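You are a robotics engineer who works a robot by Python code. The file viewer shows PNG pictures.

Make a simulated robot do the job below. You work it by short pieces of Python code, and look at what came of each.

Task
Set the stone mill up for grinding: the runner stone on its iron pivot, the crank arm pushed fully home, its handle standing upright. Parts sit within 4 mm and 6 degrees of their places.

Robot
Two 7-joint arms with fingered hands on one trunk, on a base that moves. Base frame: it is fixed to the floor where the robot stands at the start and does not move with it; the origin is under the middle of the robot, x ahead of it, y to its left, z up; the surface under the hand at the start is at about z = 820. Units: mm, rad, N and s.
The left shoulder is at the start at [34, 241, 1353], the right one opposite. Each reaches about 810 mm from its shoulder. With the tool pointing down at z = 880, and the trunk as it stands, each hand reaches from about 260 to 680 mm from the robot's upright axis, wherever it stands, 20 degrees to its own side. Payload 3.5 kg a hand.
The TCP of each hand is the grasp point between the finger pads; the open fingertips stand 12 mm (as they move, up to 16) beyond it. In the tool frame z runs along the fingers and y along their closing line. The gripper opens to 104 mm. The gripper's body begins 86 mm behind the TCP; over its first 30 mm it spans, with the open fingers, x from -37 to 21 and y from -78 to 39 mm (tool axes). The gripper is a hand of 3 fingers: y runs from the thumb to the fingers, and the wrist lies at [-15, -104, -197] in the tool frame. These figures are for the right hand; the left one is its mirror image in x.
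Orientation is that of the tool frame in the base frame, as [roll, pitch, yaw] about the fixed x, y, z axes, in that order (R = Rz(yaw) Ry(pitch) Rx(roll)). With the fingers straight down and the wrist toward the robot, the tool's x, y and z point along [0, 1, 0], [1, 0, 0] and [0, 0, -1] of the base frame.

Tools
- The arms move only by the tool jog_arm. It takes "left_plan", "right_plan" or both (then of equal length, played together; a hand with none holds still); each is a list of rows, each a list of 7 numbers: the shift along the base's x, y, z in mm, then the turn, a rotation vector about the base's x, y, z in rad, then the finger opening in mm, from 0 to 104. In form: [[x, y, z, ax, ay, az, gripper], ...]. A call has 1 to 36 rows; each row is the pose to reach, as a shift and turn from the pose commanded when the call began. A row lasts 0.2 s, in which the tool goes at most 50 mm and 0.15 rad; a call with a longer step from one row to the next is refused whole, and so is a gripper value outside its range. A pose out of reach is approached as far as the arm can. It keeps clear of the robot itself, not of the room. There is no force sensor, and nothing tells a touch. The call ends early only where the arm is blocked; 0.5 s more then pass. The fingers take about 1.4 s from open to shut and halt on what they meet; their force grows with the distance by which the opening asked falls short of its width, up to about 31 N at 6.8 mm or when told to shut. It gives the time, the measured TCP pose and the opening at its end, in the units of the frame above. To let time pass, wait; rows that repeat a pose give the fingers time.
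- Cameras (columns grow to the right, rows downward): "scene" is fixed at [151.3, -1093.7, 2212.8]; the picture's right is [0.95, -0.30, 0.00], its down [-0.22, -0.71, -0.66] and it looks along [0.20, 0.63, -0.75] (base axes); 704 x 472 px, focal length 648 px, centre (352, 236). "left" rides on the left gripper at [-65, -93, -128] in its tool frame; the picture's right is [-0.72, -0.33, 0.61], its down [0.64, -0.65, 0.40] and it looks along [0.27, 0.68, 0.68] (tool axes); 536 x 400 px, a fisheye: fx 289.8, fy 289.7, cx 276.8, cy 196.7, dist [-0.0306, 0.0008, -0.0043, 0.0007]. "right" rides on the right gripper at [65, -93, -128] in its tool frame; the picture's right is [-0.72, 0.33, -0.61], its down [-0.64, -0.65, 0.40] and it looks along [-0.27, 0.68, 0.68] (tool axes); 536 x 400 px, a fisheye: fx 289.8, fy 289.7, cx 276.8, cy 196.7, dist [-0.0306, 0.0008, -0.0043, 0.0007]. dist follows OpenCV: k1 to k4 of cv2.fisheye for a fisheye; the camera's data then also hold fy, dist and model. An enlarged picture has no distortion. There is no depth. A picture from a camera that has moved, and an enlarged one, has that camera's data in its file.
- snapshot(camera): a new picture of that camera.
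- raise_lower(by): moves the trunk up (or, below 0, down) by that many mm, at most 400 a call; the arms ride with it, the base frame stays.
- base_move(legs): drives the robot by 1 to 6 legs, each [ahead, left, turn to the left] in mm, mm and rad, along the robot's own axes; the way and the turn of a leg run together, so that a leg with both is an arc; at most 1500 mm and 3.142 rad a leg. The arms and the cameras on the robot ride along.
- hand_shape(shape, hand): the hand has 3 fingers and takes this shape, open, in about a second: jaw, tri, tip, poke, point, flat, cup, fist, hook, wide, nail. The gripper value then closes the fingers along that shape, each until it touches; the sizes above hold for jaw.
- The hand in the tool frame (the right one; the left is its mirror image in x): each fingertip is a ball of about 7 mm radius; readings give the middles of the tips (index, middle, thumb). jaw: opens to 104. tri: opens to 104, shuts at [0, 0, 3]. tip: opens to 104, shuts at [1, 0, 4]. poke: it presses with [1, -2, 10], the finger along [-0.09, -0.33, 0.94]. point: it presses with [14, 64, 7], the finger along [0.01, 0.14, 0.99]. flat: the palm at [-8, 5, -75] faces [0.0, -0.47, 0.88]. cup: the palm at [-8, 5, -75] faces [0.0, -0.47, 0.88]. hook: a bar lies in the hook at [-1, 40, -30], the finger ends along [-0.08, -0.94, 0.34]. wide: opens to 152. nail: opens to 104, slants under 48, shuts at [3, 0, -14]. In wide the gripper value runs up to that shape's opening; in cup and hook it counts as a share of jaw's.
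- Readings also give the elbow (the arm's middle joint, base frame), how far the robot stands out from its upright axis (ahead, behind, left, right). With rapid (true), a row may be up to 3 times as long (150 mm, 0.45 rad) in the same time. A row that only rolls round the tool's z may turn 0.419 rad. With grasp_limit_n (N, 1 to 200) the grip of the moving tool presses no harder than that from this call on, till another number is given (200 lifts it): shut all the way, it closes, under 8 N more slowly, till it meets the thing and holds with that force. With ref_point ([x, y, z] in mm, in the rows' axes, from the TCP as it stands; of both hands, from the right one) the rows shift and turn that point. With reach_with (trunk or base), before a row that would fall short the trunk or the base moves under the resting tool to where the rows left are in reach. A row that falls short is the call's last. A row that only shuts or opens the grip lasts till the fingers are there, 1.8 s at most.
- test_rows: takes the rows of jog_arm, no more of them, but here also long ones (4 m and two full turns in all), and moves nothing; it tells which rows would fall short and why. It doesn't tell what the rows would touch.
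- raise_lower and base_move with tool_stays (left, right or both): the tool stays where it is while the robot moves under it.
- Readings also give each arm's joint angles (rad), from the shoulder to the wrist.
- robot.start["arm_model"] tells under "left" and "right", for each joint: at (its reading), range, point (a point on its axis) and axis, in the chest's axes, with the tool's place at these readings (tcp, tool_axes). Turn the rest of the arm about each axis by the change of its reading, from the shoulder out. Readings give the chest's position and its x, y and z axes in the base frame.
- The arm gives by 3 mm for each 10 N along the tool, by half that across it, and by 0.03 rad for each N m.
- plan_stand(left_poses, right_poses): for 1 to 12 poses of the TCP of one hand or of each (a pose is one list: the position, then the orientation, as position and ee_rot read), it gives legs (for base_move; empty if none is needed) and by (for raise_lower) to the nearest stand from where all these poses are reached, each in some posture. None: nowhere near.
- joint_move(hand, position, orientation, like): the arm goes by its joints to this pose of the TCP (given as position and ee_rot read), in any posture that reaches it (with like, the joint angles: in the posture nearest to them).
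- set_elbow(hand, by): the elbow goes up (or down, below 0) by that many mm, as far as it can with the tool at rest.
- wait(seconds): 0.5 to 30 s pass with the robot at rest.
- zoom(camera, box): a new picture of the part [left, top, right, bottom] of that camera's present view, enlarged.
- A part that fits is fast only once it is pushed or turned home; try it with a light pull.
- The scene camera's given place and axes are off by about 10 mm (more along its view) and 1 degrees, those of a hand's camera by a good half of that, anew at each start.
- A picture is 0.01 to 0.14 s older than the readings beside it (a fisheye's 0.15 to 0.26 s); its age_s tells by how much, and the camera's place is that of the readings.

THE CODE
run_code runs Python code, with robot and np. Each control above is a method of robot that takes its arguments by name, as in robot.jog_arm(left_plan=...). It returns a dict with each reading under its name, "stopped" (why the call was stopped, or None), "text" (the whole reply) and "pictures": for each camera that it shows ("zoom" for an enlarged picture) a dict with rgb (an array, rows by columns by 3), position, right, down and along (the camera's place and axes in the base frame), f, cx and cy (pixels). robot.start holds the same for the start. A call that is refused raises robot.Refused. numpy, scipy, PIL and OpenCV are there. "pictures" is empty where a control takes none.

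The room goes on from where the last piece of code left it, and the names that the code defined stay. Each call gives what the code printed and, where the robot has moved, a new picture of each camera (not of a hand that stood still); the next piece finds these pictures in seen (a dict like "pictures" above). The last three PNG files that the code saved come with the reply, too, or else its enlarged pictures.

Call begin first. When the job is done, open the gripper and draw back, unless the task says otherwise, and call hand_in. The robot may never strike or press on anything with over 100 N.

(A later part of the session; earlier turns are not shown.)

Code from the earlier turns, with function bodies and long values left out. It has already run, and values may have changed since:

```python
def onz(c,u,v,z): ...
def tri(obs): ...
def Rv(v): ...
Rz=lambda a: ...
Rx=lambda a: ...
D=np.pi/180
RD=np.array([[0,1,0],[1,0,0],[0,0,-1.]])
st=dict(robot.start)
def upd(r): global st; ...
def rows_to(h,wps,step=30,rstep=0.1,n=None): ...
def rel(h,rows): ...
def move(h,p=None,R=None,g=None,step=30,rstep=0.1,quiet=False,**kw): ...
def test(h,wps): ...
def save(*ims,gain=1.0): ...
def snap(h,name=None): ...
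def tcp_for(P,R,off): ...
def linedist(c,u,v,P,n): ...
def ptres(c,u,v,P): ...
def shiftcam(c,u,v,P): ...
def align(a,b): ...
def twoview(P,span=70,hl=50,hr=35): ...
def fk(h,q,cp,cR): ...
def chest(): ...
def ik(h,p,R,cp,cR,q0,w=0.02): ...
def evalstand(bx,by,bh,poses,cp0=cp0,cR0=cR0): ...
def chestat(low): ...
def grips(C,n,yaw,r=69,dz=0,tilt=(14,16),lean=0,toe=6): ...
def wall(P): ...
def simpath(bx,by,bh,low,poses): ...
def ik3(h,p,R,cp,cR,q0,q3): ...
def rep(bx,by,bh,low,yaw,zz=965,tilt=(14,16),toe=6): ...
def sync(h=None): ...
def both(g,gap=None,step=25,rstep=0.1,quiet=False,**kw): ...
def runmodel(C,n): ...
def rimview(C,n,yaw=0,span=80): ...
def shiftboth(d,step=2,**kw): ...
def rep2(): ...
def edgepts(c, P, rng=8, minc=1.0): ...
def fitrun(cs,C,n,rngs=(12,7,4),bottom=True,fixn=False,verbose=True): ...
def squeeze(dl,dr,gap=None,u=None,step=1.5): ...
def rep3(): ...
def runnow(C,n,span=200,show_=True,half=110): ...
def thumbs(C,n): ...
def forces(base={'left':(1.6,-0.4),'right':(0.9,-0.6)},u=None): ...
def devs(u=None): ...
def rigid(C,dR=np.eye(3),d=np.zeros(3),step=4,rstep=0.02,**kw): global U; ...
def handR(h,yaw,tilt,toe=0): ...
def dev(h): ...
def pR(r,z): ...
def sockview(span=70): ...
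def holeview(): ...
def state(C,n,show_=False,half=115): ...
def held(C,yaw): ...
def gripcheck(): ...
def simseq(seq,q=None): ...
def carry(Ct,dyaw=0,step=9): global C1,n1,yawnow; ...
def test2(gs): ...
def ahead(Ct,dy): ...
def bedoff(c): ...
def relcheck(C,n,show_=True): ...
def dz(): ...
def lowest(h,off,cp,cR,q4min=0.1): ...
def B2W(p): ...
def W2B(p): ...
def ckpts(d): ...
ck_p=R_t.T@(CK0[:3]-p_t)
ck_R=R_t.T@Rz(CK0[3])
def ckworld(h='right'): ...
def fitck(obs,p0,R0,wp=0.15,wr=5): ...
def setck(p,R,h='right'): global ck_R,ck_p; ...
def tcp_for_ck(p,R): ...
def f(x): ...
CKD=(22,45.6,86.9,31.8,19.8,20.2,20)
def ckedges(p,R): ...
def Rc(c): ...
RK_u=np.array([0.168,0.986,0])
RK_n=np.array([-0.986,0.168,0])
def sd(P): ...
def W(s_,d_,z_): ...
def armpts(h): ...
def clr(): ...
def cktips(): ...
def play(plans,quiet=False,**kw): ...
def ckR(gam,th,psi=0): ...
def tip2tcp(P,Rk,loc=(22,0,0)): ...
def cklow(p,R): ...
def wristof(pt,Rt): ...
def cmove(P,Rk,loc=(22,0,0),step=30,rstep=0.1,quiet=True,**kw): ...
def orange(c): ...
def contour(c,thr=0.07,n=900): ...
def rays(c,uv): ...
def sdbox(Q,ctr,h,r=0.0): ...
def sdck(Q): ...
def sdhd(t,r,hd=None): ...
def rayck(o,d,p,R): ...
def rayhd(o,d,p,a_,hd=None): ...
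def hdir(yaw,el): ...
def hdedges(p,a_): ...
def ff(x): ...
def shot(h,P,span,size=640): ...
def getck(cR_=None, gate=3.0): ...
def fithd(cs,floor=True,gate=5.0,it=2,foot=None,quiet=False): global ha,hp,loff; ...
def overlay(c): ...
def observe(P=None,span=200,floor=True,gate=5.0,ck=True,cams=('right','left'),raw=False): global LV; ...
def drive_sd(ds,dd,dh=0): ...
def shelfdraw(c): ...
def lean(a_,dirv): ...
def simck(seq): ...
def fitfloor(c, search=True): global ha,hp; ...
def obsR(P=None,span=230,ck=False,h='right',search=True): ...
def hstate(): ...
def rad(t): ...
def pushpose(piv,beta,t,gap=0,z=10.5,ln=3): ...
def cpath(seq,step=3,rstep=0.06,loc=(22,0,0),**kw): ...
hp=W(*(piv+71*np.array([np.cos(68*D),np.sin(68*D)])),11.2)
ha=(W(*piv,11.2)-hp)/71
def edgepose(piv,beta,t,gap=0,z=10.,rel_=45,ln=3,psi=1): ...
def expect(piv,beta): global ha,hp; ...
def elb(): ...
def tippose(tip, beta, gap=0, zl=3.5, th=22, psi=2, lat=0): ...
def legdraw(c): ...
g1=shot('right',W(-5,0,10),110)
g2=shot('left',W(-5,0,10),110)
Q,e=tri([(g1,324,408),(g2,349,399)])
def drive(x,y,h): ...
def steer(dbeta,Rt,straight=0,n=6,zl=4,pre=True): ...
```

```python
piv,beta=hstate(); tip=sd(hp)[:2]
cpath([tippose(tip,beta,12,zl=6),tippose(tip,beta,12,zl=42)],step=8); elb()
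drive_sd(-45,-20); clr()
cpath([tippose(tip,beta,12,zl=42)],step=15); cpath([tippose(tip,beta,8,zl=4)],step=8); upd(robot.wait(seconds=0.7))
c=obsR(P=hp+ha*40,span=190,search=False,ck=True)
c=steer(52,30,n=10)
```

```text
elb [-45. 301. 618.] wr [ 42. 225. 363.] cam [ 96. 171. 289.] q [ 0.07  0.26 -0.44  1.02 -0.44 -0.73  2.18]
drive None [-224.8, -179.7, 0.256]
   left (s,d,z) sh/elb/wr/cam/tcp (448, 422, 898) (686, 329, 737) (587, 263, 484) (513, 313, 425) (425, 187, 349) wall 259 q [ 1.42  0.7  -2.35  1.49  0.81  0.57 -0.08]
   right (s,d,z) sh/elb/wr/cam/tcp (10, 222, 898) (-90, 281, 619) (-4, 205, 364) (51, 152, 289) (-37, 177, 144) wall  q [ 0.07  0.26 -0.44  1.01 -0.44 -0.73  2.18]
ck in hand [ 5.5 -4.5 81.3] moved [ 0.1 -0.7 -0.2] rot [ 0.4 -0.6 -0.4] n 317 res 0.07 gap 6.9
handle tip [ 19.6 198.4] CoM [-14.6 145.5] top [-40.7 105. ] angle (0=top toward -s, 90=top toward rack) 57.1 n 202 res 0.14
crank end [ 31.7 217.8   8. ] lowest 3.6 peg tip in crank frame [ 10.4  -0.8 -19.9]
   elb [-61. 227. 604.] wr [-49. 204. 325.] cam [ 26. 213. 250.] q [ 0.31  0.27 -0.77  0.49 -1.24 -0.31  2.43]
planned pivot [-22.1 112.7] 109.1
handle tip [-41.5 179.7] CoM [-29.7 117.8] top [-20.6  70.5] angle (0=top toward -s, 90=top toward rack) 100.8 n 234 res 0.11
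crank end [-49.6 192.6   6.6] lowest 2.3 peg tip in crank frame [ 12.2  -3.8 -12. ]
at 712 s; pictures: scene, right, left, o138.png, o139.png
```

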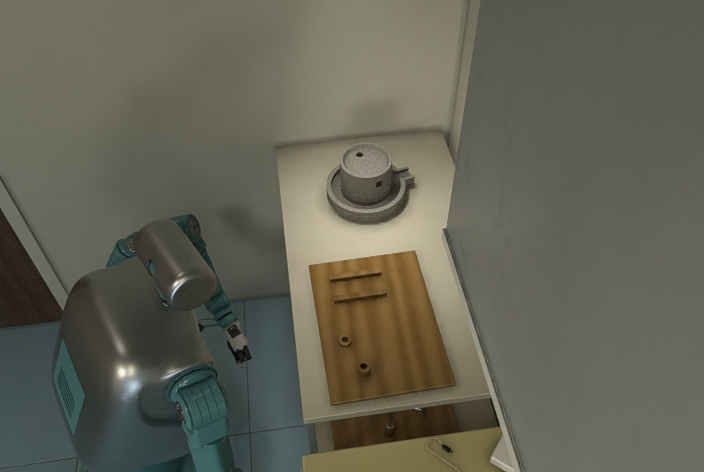

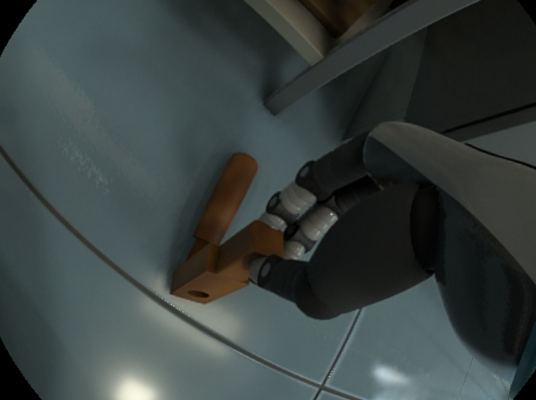

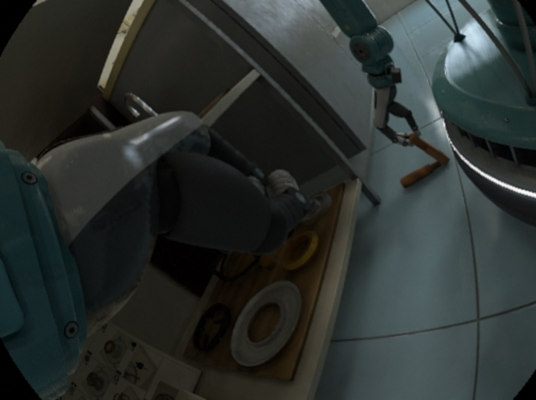

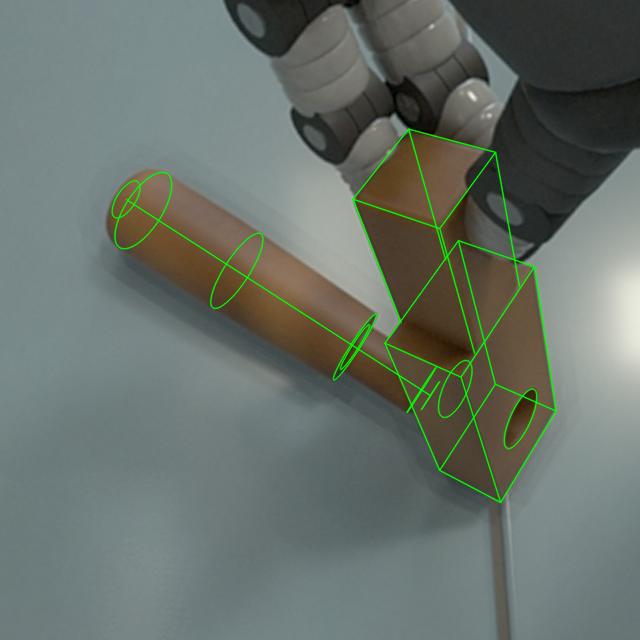

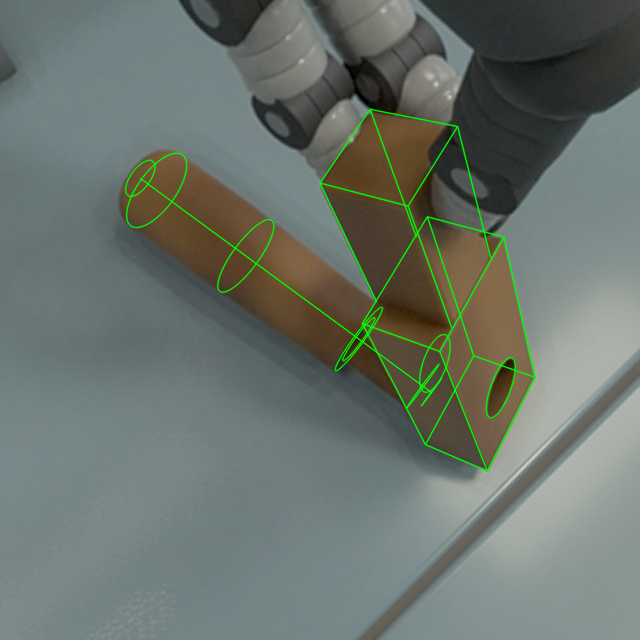

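```python
c=steer(13,65,pre=False,n=4)
piv,beta=hstate()
c=steer(1e-3,0,straight=20,pre=False,n=3)
```

```text
elb [-59. 212. 604.] wr [-60. 184. 325.] cam [ 15. 200. 251.] q [ 0.36  0.3  -0.83  0.44 -1.39 -0.27  2.56]
planned pivot [-23.8  95.9] 113.8
handle tip [-47.8 162.5] CoM [-26.3 103.3] top [-9.9 58. ] angle (0=top toward -s, 90=top toward rack) 109.9 n 239 res 0.11
crank end [-57.5 174.5   6.8] lowest 2.5 peg tip in crank frame [ 12.4  -4.3 -12.2]
   elb [-49. 205. 602.] wr [-46. 168. 324.] cam [ 29. 179. 250.] q [ 0.39  0.27 -0.76  0.42 -1.26 -0.25  2.42]
planned pivot [-16.8  76.9] 109.9
handle tip [-39.8 144.2] CoM [-19.4  84.6] top [-3.7 39. ] angle (0=top toward -s, 90=top toward rack) 108.9 n 227 res 0.07
crank end [-44.8 157.2   5.7] lowest 1.5 peg tip in crank frame [ 11.7  -0.6 -10.9]
at 718 s; pictures: scene, right, o140.png, o141.png
```

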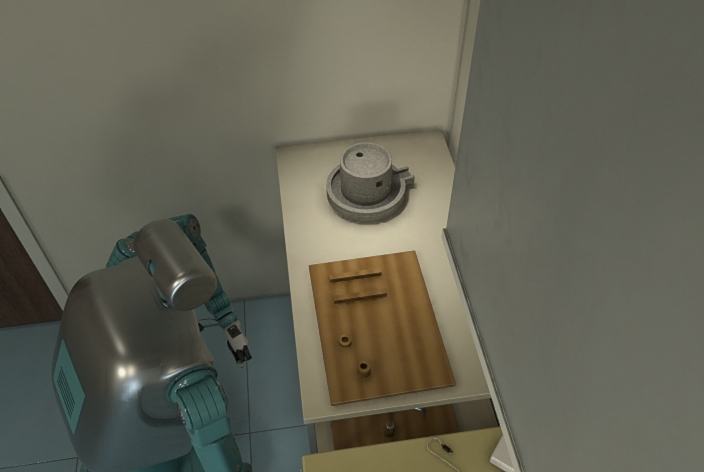

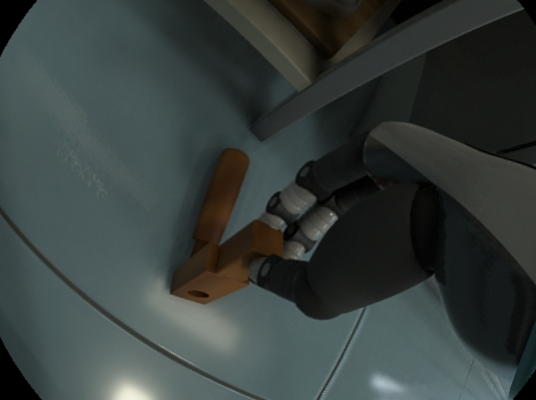

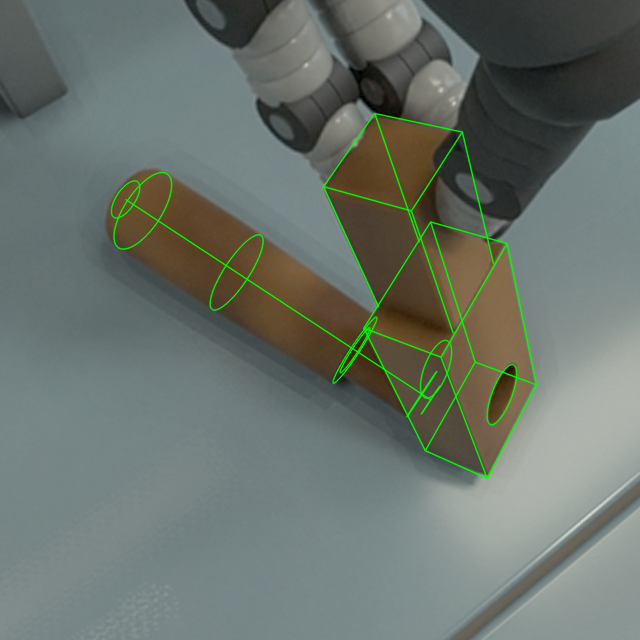

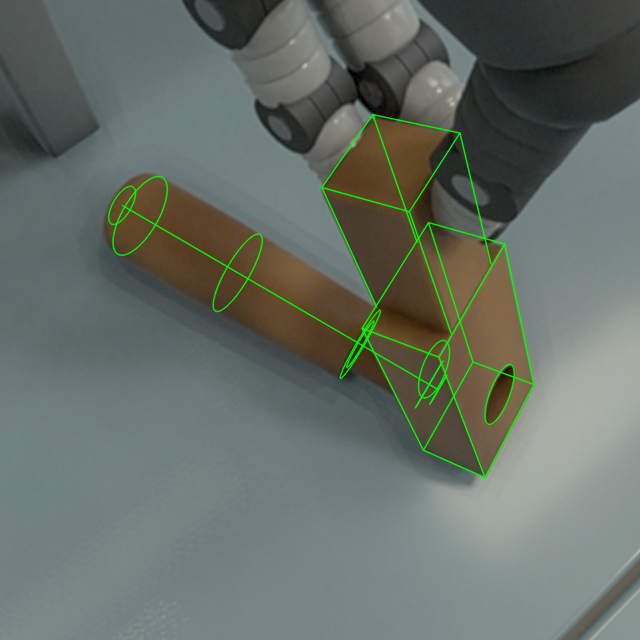

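```python
c=steer(-21,70,straight=6,pre=False,n=6,zl=4.5)
clr()
```

```text
elb [-30. 198. 599.] wr [ -8. 140. 326.] cam [ 66. 122. 251.] q [ 0.43  0.21 -0.58  0.44 -0.72 -0.35  2.05]
planned pivot [-13.3  45.8] 87.9
handle tip [-11.4 118.3] CoM [-12.1  55.4] top [-12.5   7.2] angle (0=top toward -s, 90=top toward rack) 89.4 n 231 res 0.13
crank end [-10.7 132.5   7.2] lowest 2.9 peg tip in crank frame [ 12.9  -0.1 -11.6]
   left (s,d,z) sh/elb/wr/cam/tcp (448, 422, 898) (686, 329, 737) (587, 263, 484) (513, 313, 425) (425, 187, 349) wall 259 q [ 1.42  0.7  -2.35  1.49  0.81  0.57 -0.08]
   right (s,d,z) sh/elb/wr/cam/tcp (10, 222, 898) (-30, 198, 599) (-8, 140, 326) (66, 122, 251) (-22, 98, 107) wall  q [ 0.43  0.21 -0.58  0.44 -0.72 -0.35  2.05]
at 722 s; pictures: scene, right, o142.png
```

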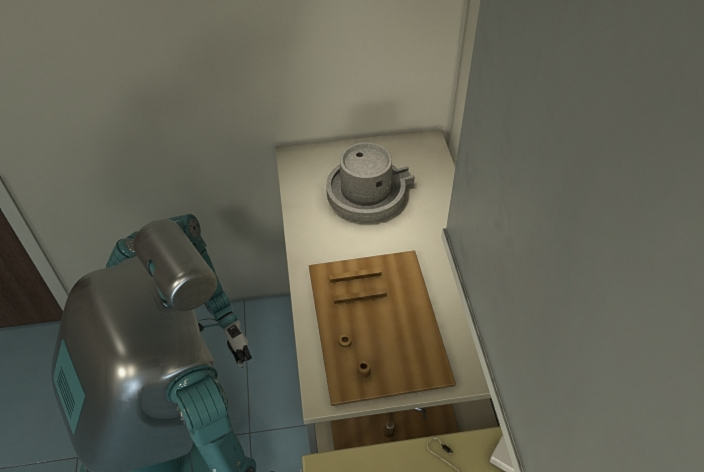

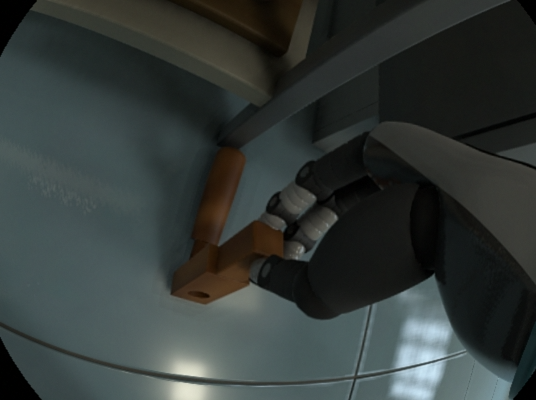

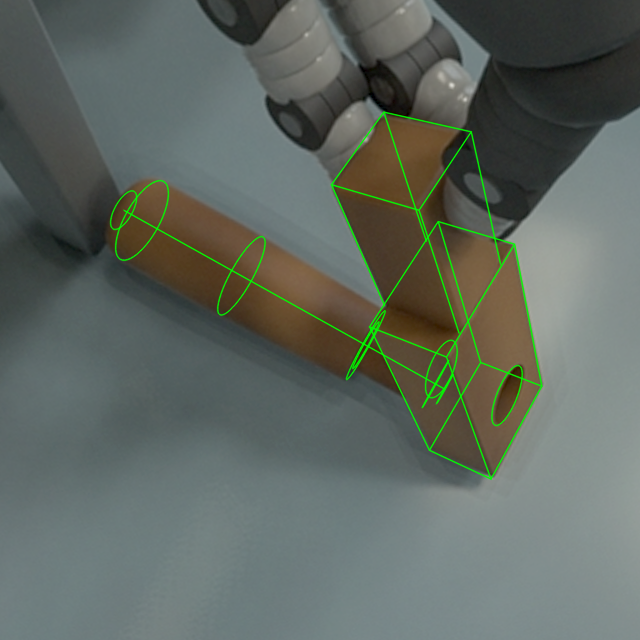

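```python
piv,beta=hstate(); tip=sd(hp)[:2]
cpath([tippose(tip,beta,20,zl=8),tippose(tip,beta,48,zl=38)],step=8); elb()
drive_sd(5,-32); clr()
bx,by,bh=st['robot x, y, heading']
pl=W(335,115,250); Rl=Rz(bh-92*D)@RD@Rx(-22*D)
cp,cR=chest(); q,e,pts=ik3('left',pl,Rl,cp,cR,np.array(st['left_joint angles']),st['left_joint angles'][2]); print('left sim',e,sd(pts[3]).round(),sd(pts[5]).round())
r=robot.test_rows(left_plan=rel('left',rows_to('left',[(pl,Rl,None)],n=2))); print(r['text'][:200])
if 'every row' in r['text'] and sd(pts[3])[1]>120 and sd(pts[5])[1]>80: move('left',pl,Rl,step=25); clr()
S0=-11.0; D0=0.0
def hframe(phi):
    w=RK_n*np.cos(phi*D)+np.array([0,0,np.sin(phi*D)]); m=-RK_n*np.sin(phi*D)+np.array([0,0,np.cos(phi*D)])
    Cf=W(S0,D0+7+6.6*abs(np.sin(phi*D)),7+6.6*np.cos(phi*D)); return Cf+104.2*w,w,m
def liftpose(phi,th,X,ta,ma,lat=0,psi=2):
    # point X on the b face is put at ta in from the tip and ma above the handle's axis
    tip,w,m=hframe(phi); Rk=ckR(-9.7,th,psi); Q=tip-w*ta+m*ma+RK_u*lat
    return Q+Rk@(np.array([22,0,0])-np.array([X,0,-CKD[4]/2])),Rk
seq=[liftpose(-2,21,8.4,-8,5),liftpose(-2,21,8.4,2,4.5),liftpose(10,20,8.4,2,4.5),liftpose(20,18,16,2,-4.8),liftpose(35,13,16,2,-4.8),liftpose(48,6,16,2,-4.8),liftpose(55,-2,16,2,-4.8),liftpose(55,-2,8.4,7,-7.8),liftpose(35,8,8.4,7,-7.8),liftpose(14,14,8.4,8,-7.8),liftpose(14,14,8.4,20,-7.8)]
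def knuck(P,Rk):
    pt,Rt=tip2tcp(P,Rk); return min(sd(pt+Rt@np.array(v))[1] for v in([0,53,-45],[0,42,-100],[0,25,3],[-20,53,-45],[20,53,-45]))
simck(seq); print([round(knuck(*a_)) for a_ in seq]); r=test('right',[tip2tcp(*a_) for a_ in seq])
```

```text
elb [-99. 250. 617.] wr [ -7. 189. 359.] cam [ 67. 172. 285.] q [ 0.16  0.35 -0.64  0.97 -0.55 -0.6   1.94]
drive None [-195.0, -183.0, 0.257]
   left (s,d,z) sh/elb/wr/cam/tcp (453, 388, 898) (692, 295, 736) (592, 230, 483) (518, 279, 425) (430, 154, 349) wall 254 q [ 1.42  0.7  -2.35  1.49  0.81  0.57 -0.08]
   right (s,d,z) sh/elb/wr/cam/tcp (16, 188, 898) (-93, 217, 617) (-2, 156, 359) (73, 139, 285) (-15, 113, 140) wall  q [ 0.16  0.35 -0.64  0.97 -0.55 -0.6   1.94]
left sim 2.2019166095290982e-13 [563. 245. 655.] [499. 166. 394.]
every row is in reach
left fingertips at the last pose, as now bent (base frame): [[165.0, -40.0, 301.0], [179.0, -35.0, 299.0], [158.0, -78.0, 274.0]]
left pos [176.3 -66.  248.8] err [ 1.41 -1.33 -1.2 ] roterr [-0.091 -0.02  -0.12 ] gap 0.0 q [1.152, 0.215, -2.253, 0.819, 0.565, 0.627, 0.237] elb [76.1, 180.8, 653.0]
   left (s,d,z) sh/elb/wr/cam/tcp (453, 388, 898) (563, 252, 651) (499, 164, 393) (435, 224, 333) (335, 113, 249) wall 383 q [ 1.15  0.22 -2.25  0.82  0.56  0.63  0.24]
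   right (s,d,z) sh/elb/wr/cam/tcp (16, 188, 898) (-93, 217, 617) (-2, 156, 359) (72, 139, 284) (-16, 113, 140) wall  q [ 0.16  0.35 -0.64  0.97 -0.55 -0.6   1.94]
tip [-11. 134.   6.] e 0.0 q4 0.46 elb [-31. 182. 599.] forearm d 163.0 wr [ -7. 149. 322.] low 1.5
tip [-11. 124.   5.] e 0.0 q4 0.43 elb [-28. 176. 598.] forearm d 154.0 wr [ -7. 139. 322.] low 1.3
tip [-11. 122.  26.] e 0.0 q4 0.78 elb [-75. 194. 609.] forearm d 161.0 wr [ -7. 143. 342.] low 22.4
tip [-11. 118.  41.] e 0.0 q4 0.94 elb [-95. 204. 616.] forearm d 166.0 wr [ -7. 150. 356.] low 37.4
tip [-11. 108.  63.] e 0.0 q4 1.1 elb [-116.  220.  627.] forearm d 180.0 wr [ -7. 168. 375.] low 60.7
tip [-11.  94.  79.] e 0.0 q4 1.15 elb [-122.  234.  632.] forearm d 200.0 wr [ -7. 191. 381.] low 77.6
tip [-11.  85.  85.] e 0.0 q4 1.06 elb [-113.  242.  629.] forearm d 227.0 wr [ -7. 222. 371.] low 84.5
tip [-11.  84.  72.] e 0.0 q4 0.95 elb [-98. 237. 621.] forearm d 226.0 wr [ -7. 222. 357.] low 71.1
tip [-11. 107.  50.] e 0.0 q4 0.93 elb [-96. 222. 618.] forearm d 202.0 wr [ -7. 193. 354.] low 47.8
tip [-11. 117.  18.] e 0.0 q4 0.65 elb [-57. 200. 604.] forearm d 182.0 wr [ -7. 171. 330.] low 15.4
tip [-11. 105.  15.] e 0.0 q4 0.59 elb [-50. 191. 602.] forearm d 171.0 wr [ -7. 159. 327.] low 12.5
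[35, 25, 26, 27, 28, 32, 43, 43, 39, 34, 23]
every row is in reach
right fingertips at the last pose, as now bent (base frame): [[162.0, -419.0, 111.0], [143.0, -429.0, 115.0], [136.0, -415.0, 117.0]]
at 728 s; pictures: scene, right, left
```

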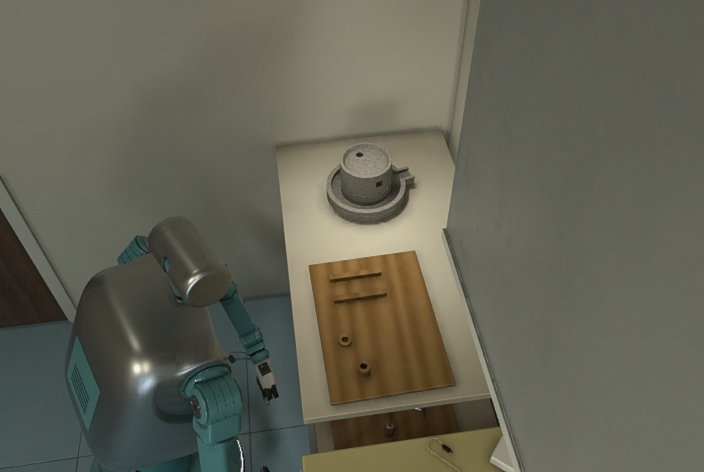

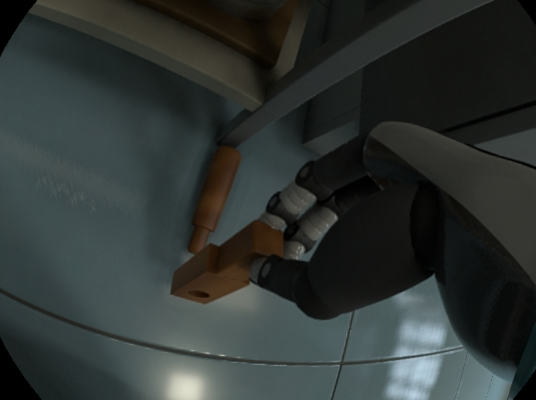

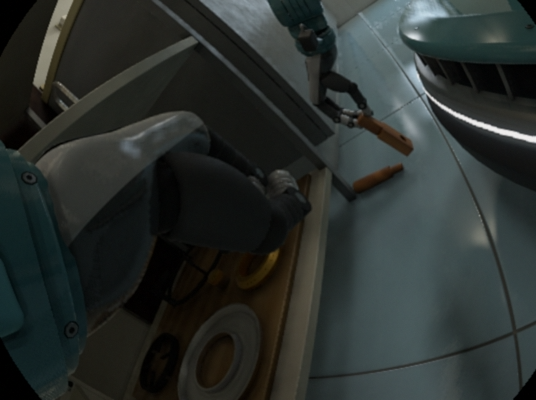

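```python
cpath([liftpose(-2,21,8.4,-25,25),liftpose(-2,21,8.4,-16,6)],step=6); upd(robot.wait(seconds=1.0)); elb()
loff=np.zeros(3)
observe(P=W(-11,85,25),span=190,floor=False,gate=4,raw=True)
g1=shot('right',W(-9,5,10),70); g2=shot('left',W(-9,5,10),70); g2b=dict(g2); g2b['position']=g2['position']+loff; save(legdraw(g1),legdraw(g2b))
```

```text
elb [-34. 192. 599.] wr [ -5. 156. 323.] cam [ 69. 138. 249.] q [ 0.33  0.2  -0.63  0.5  -0.92 -0.4   2.27]
ck in hand [ 5.2 -4.6 81.2] moved [-0.3 -0.1 -0.1] rot [-0.1 -0.1  0.3] n 303 res 0.07 gap 6.6
handle tip [-11.  116.2  11.9] top [-12.5   5.1  16.1] yaw -10.4 el 2.2 left off [-0.2 -3.7 -2.8] n [(192, 0), (166, 182)] res 0.26
peg tip in crank frame [  7.4   1.3 -22. ] axis [-0.4  -0.   -0.92] | crank end (s,d,z) [ -9.2 141.9   6.3] lowest 2.2
at 731 s; pictures: scene, right, o143.png, o144.png, o145.png
```

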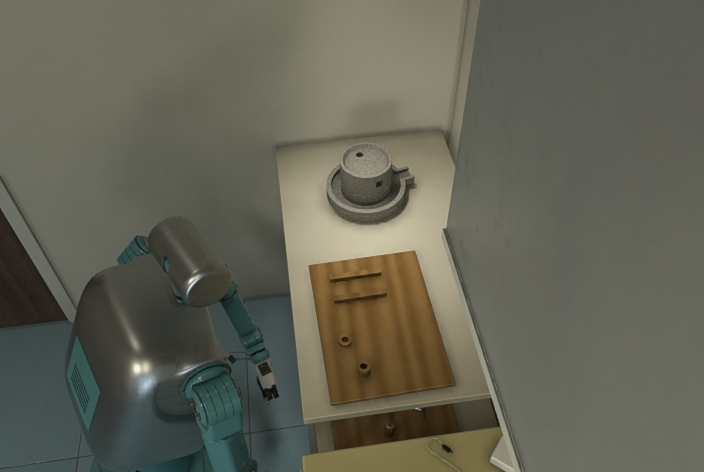

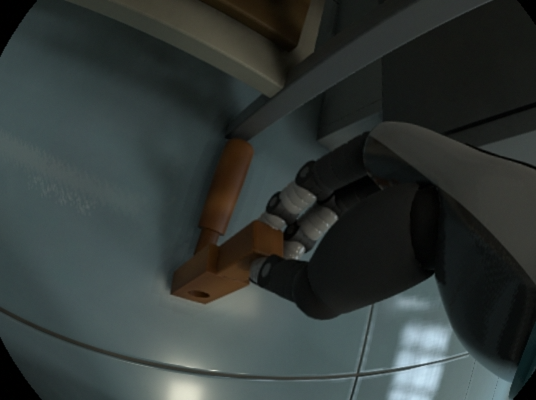

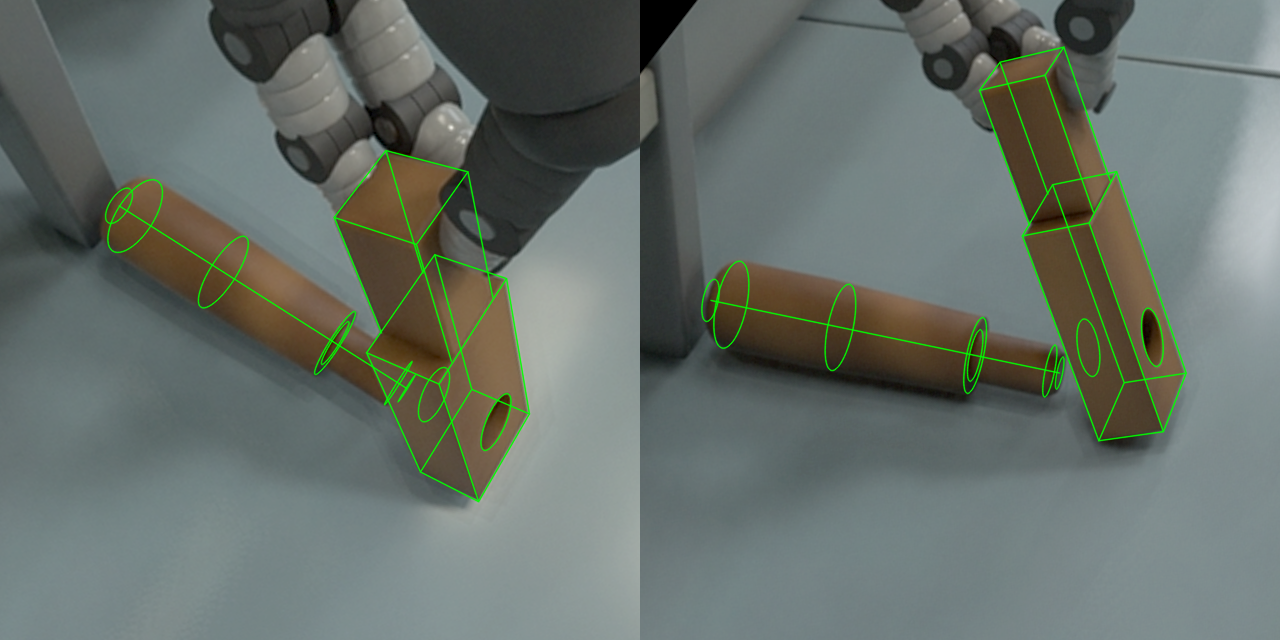

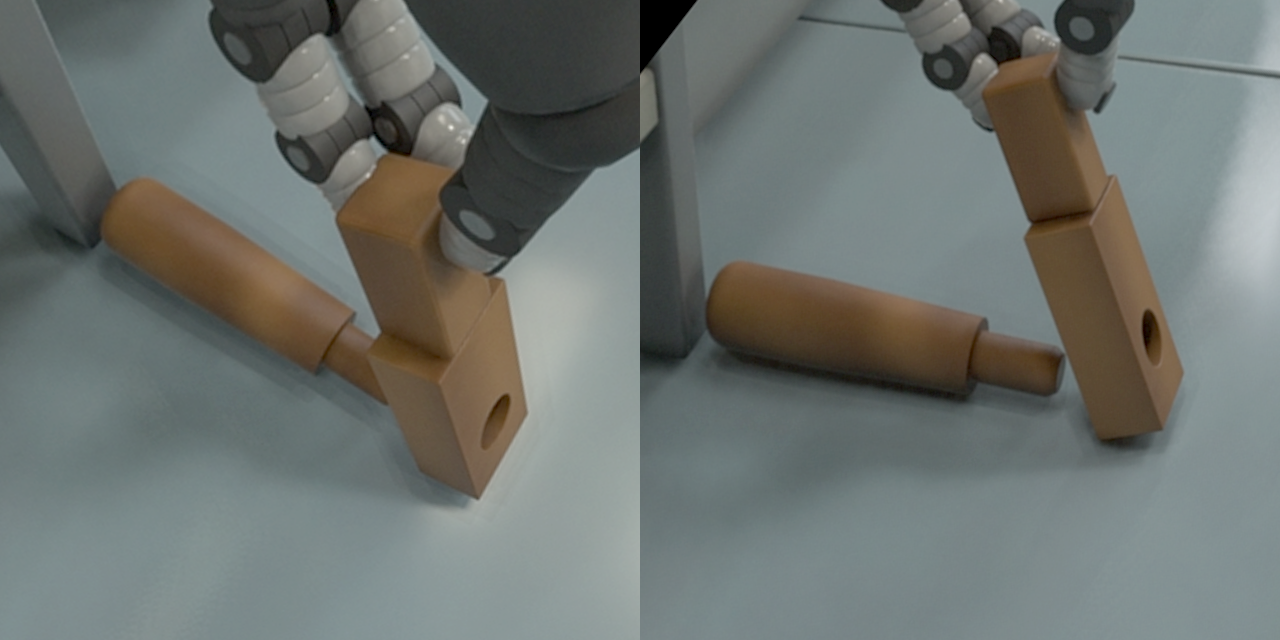

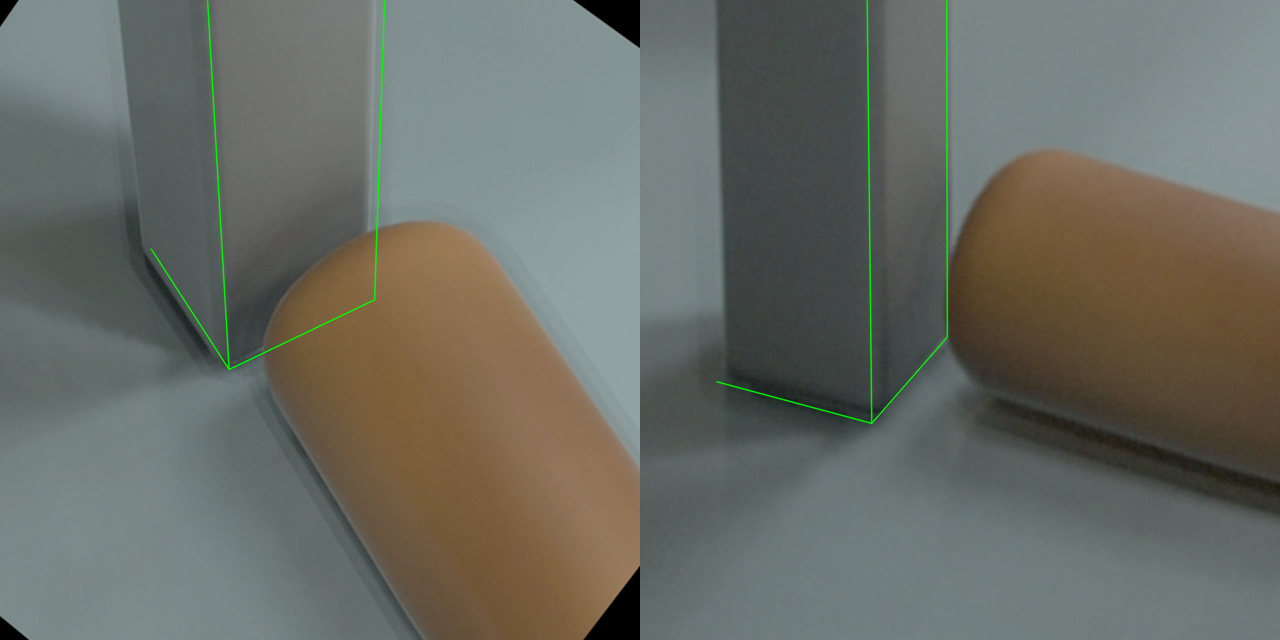

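```python
S0=-12.3
cpath([liftpose(-2,21,8.4,0,5)],step=2); upd(robot.wait(seconds=0.8))
observe(P=W(-11,75,25),span=190,floor=False,gate=7)
cpath([liftpose(-2,21,8.4,2.5,5)],step=1); upd(robot.wait(seconds=0.8))
observe(P=W(-11,75,25),span=190,floor=False,gate=3)
```

```text
ck in hand [ 5.3 -4.8 81.1] moved [ 0.1 -0.2 -0.2] rot [ 0.5 -0.2  0. ] n 283 res 0.07 gap 6.6
handle tip [-11.  110.7  11. ] top [-11.9  -0.5  16. ] yaw -10.2 el 2.5 left off [ 0.6 -3.9 -3.4] n [(169, 0), (166, 169)] res 0.28
peg tip in crank frame [ 10.6   0.  -11.9] axis [-0.41 -0.02 -0.91] | crank end (s,d,z) [-10.4 125.9   4.8] lowest 0.7
ck in hand [ 4.7 -7.1 80.7] moved [-0.6 -2.2 -0.3] rot [ 0.3 -1.7 -0. ] n 291 res 0.07 gap 6.6
handle tip [-10.6 112.5  12.7] top [-11.3   1.3  16.8] yaw -10.0 el 2.1 left off [-1.4 -2.  -1.6] n [(168, 0), (174, 174)] res 0.22
peg tip in crank frame [ 10.6  -0.  -11.9] axis [-0.42 -0.01 -0.91] | crank end (s,d,z) [-10.2 127.8   6.8] lowest 2.5
at 736 s; pictures: scene, right, o146.png, o147.png
```

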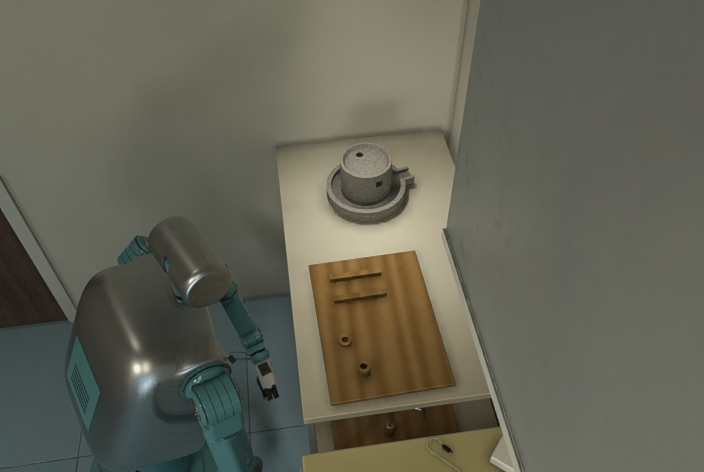

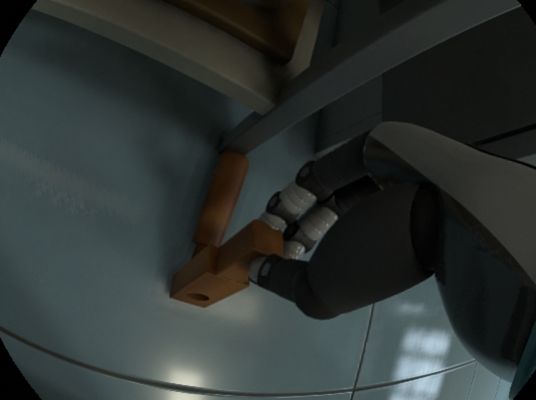

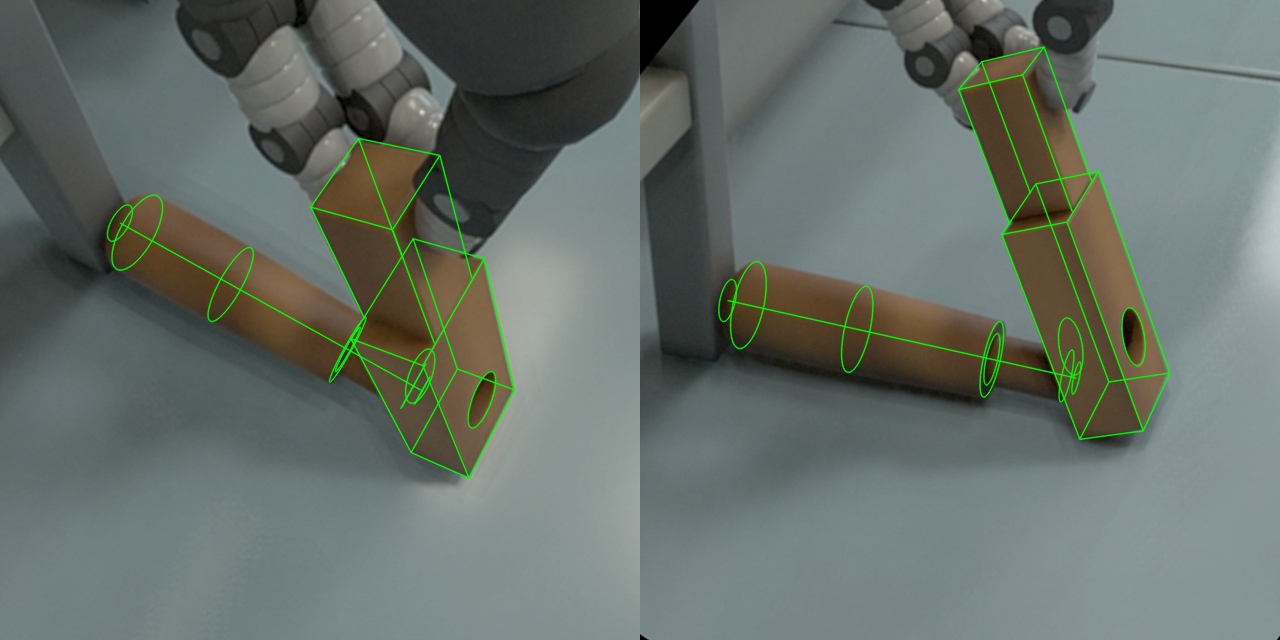

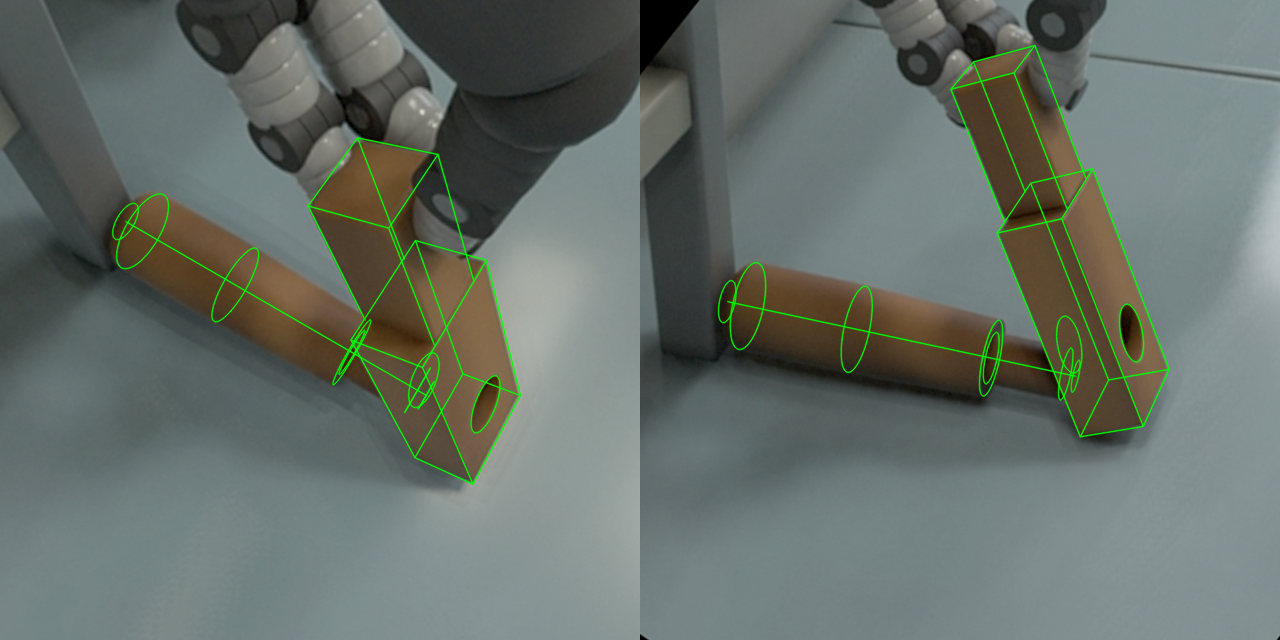

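```python
ckn_p=np.array([5.3,-4.8,81.1]); ckn_R=ck_R@Rv(-np.array([0.3,-1.7,0])*D)
def tcp_for_ck(p,R):
    Rt=R@ckn_R.T; return p-Rt@ckn_p,Rt
upd(robot.wait(seconds=3)); getck()
cpath([liftpose(-2,21,8.4,-2,5)],step=2); upd(robot.wait(seconds=0.8)); c=getck(); print(ck_p-ckn_p)
```

```text
ck in hand [ 4.6 -7.  80.7] moved [-0.   0.1 -0. ] rot [0.  0.1 0.1] n 290 res 0.07 gap 6.6
ck in hand [ 4.9 -4.9 81. ] moved [0.3 2.1 0.3] rot [-1.   1.8  0.2] n 279 res 0.06 gap 6.7
[-0.357 -0.056 -0.127]
at 741 s; pictures: scene, right, 2058_zoom.png, 2065_zoom.png
```

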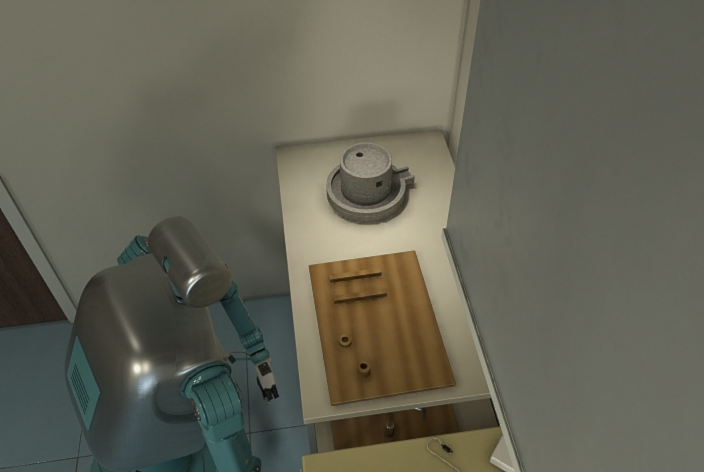

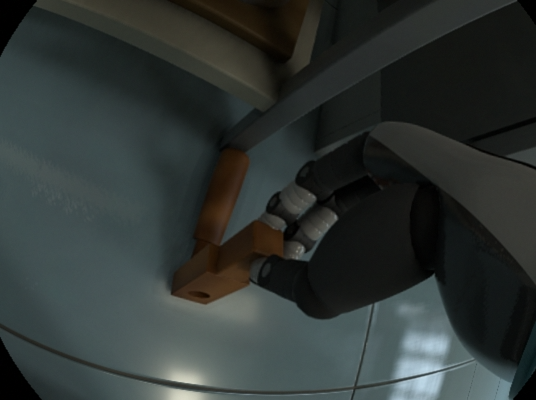

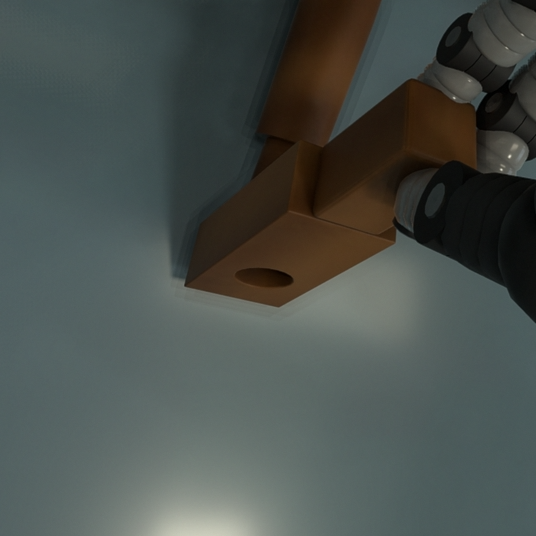

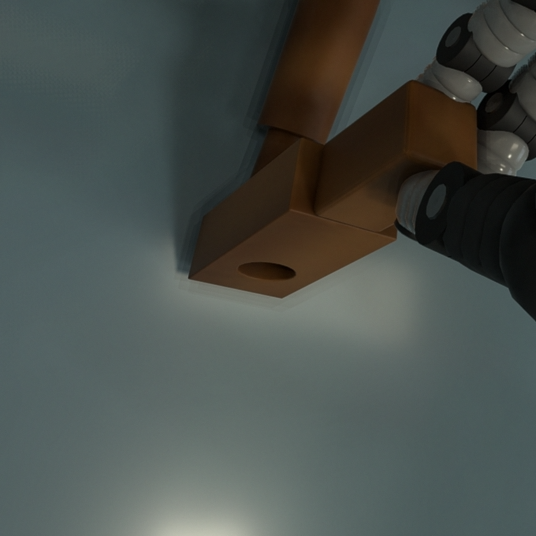

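```python
cpath([liftpose(-2,21,8.4,4,5)],step=1.5)
cpath([liftpose(ph,th,8.4,4,ma) for ph,th,ma in((2,21,4),(6,20.5,3.5),(11,20,3),(16,19,3))],step=2.5); upd(robot.wait(seconds=0.8)); elb()
def expectphi(phi):
    global hp,ha
    tip,w,m=hframe(phi); hp=tip.copy(); ha=-w
expectphi(16); observe(P=W(-11,75,35),span=190,floor=False,gate=5); print('defl',(ck_p-ckn_p).round(1))
```

```text
elb [-83. 209. 612.] wr [ -9. 144. 350.] cam [ 66. 124. 277.] q [ 0.2   0.32 -0.59  0.87 -0.68 -0.52  2.01]
ck in hand [ 3.3 -7.8 80.6] moved [-1.6 -3.  -0.4] rot [ 0.7 -2.6  0.4] n 306 res 0.06 gap 6.7
handle tip [-12.6 110.   41.7] top [-11.4   2.5  13.2] yaw -9.1 el -14.9 left off [-1.  1.  0.] n [(189, 0), (164, 161)] res 0.13
peg tip in crank frame [ 11.   -0.9 -10.7] axis [-0.12 -0.01 -0.99] | crank end (s,d,z) [-13.3 124.   35.6] lowest 31.6
defl [-2.  -3.  -0.5]
at 746 s; pictures: scene, right, o148.png
```

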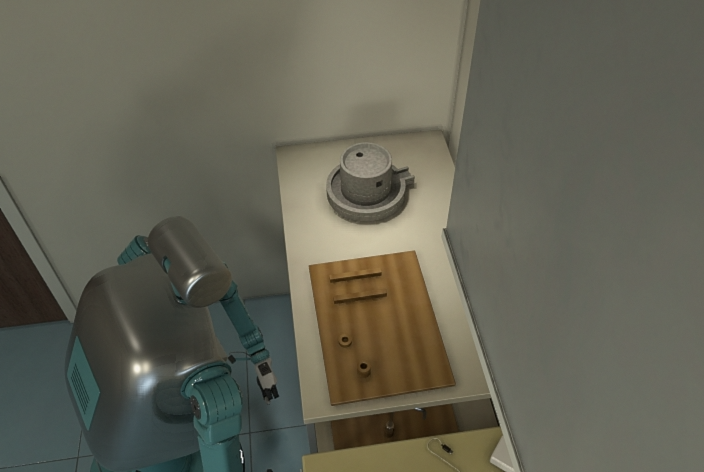

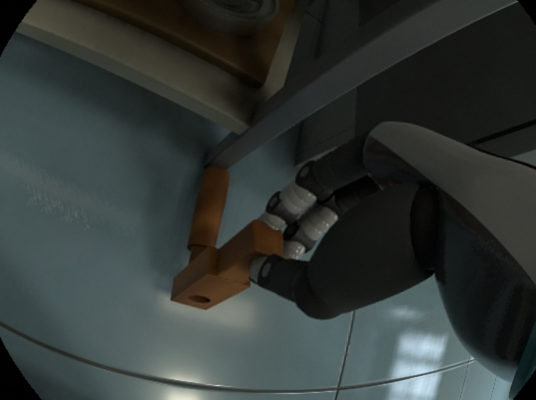

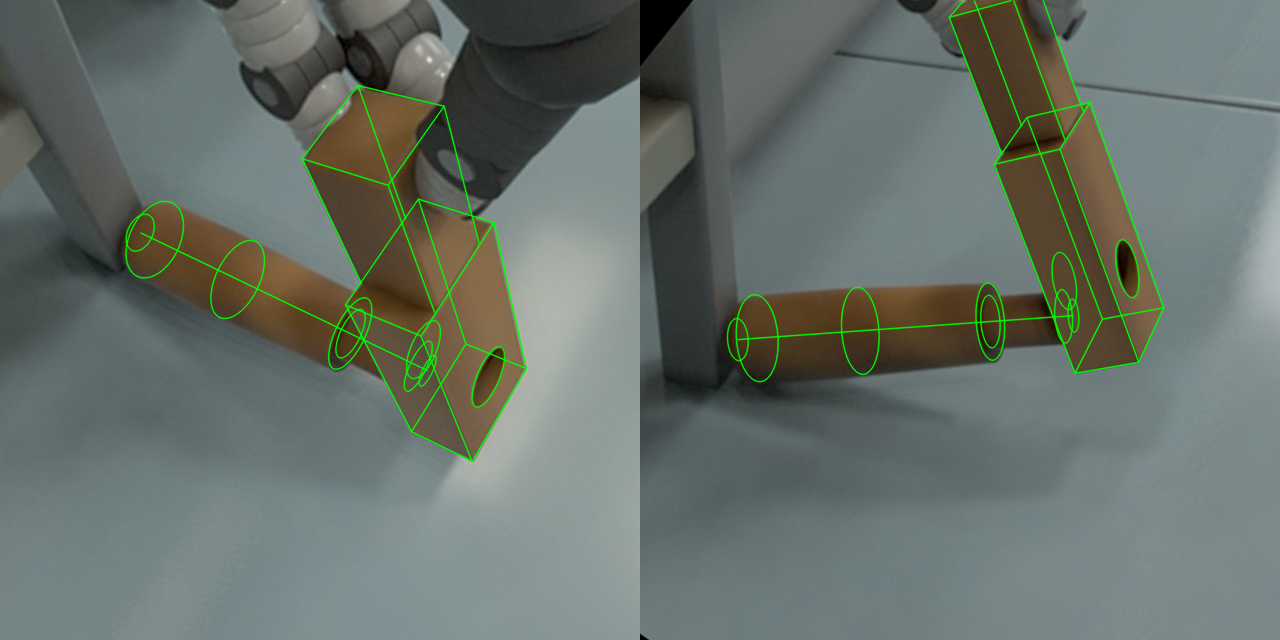

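```python
cpath([liftpose(ph,th,15.8,ta,-4.8) for ph,th,ta in((21,18.5,4),(26,17,4),(32,15,3.8),(38,12,3.5))],step=2.5); upd(robot.wait(seconds=0.8)); elb()
expectphi(38); observe(P=W(-11,65,50),span=190,floor=False,gate=5); print('defl',(ck_p-ckn_p).round(1))
```

```text
elb [-112.  238.  628.] wr [-10. 170. 376.] cam [ 65. 142. 306.] q [ 0.06  0.37 -0.57  1.12 -0.85 -0.65  2.13]
ck in hand [ 3.9 -8.8 80.4] moved [ 0.6 -1.  -0.2] rot [-0.7 -0.7 -0.7] n 328 res 0.07 gap 6.7
handle tip [-11.8  95.   73.7] top [-11.2   4.6   9. ] yaw -9.3 el -35.6 left off [-0.4  2.   0.7] n [(181, 0), (186, 195)] res 0.19
peg tip in crank frame [ 12.2  -0.4 -12.7] axis [ 0.35  0.02 -0.94] | crank end (s,d,z) [-12.1 109.9  67.5] lowest 64.4
defl [-1.4 -4.  -0.7]
at 750 s; pictures: scene, right, o149.png
```

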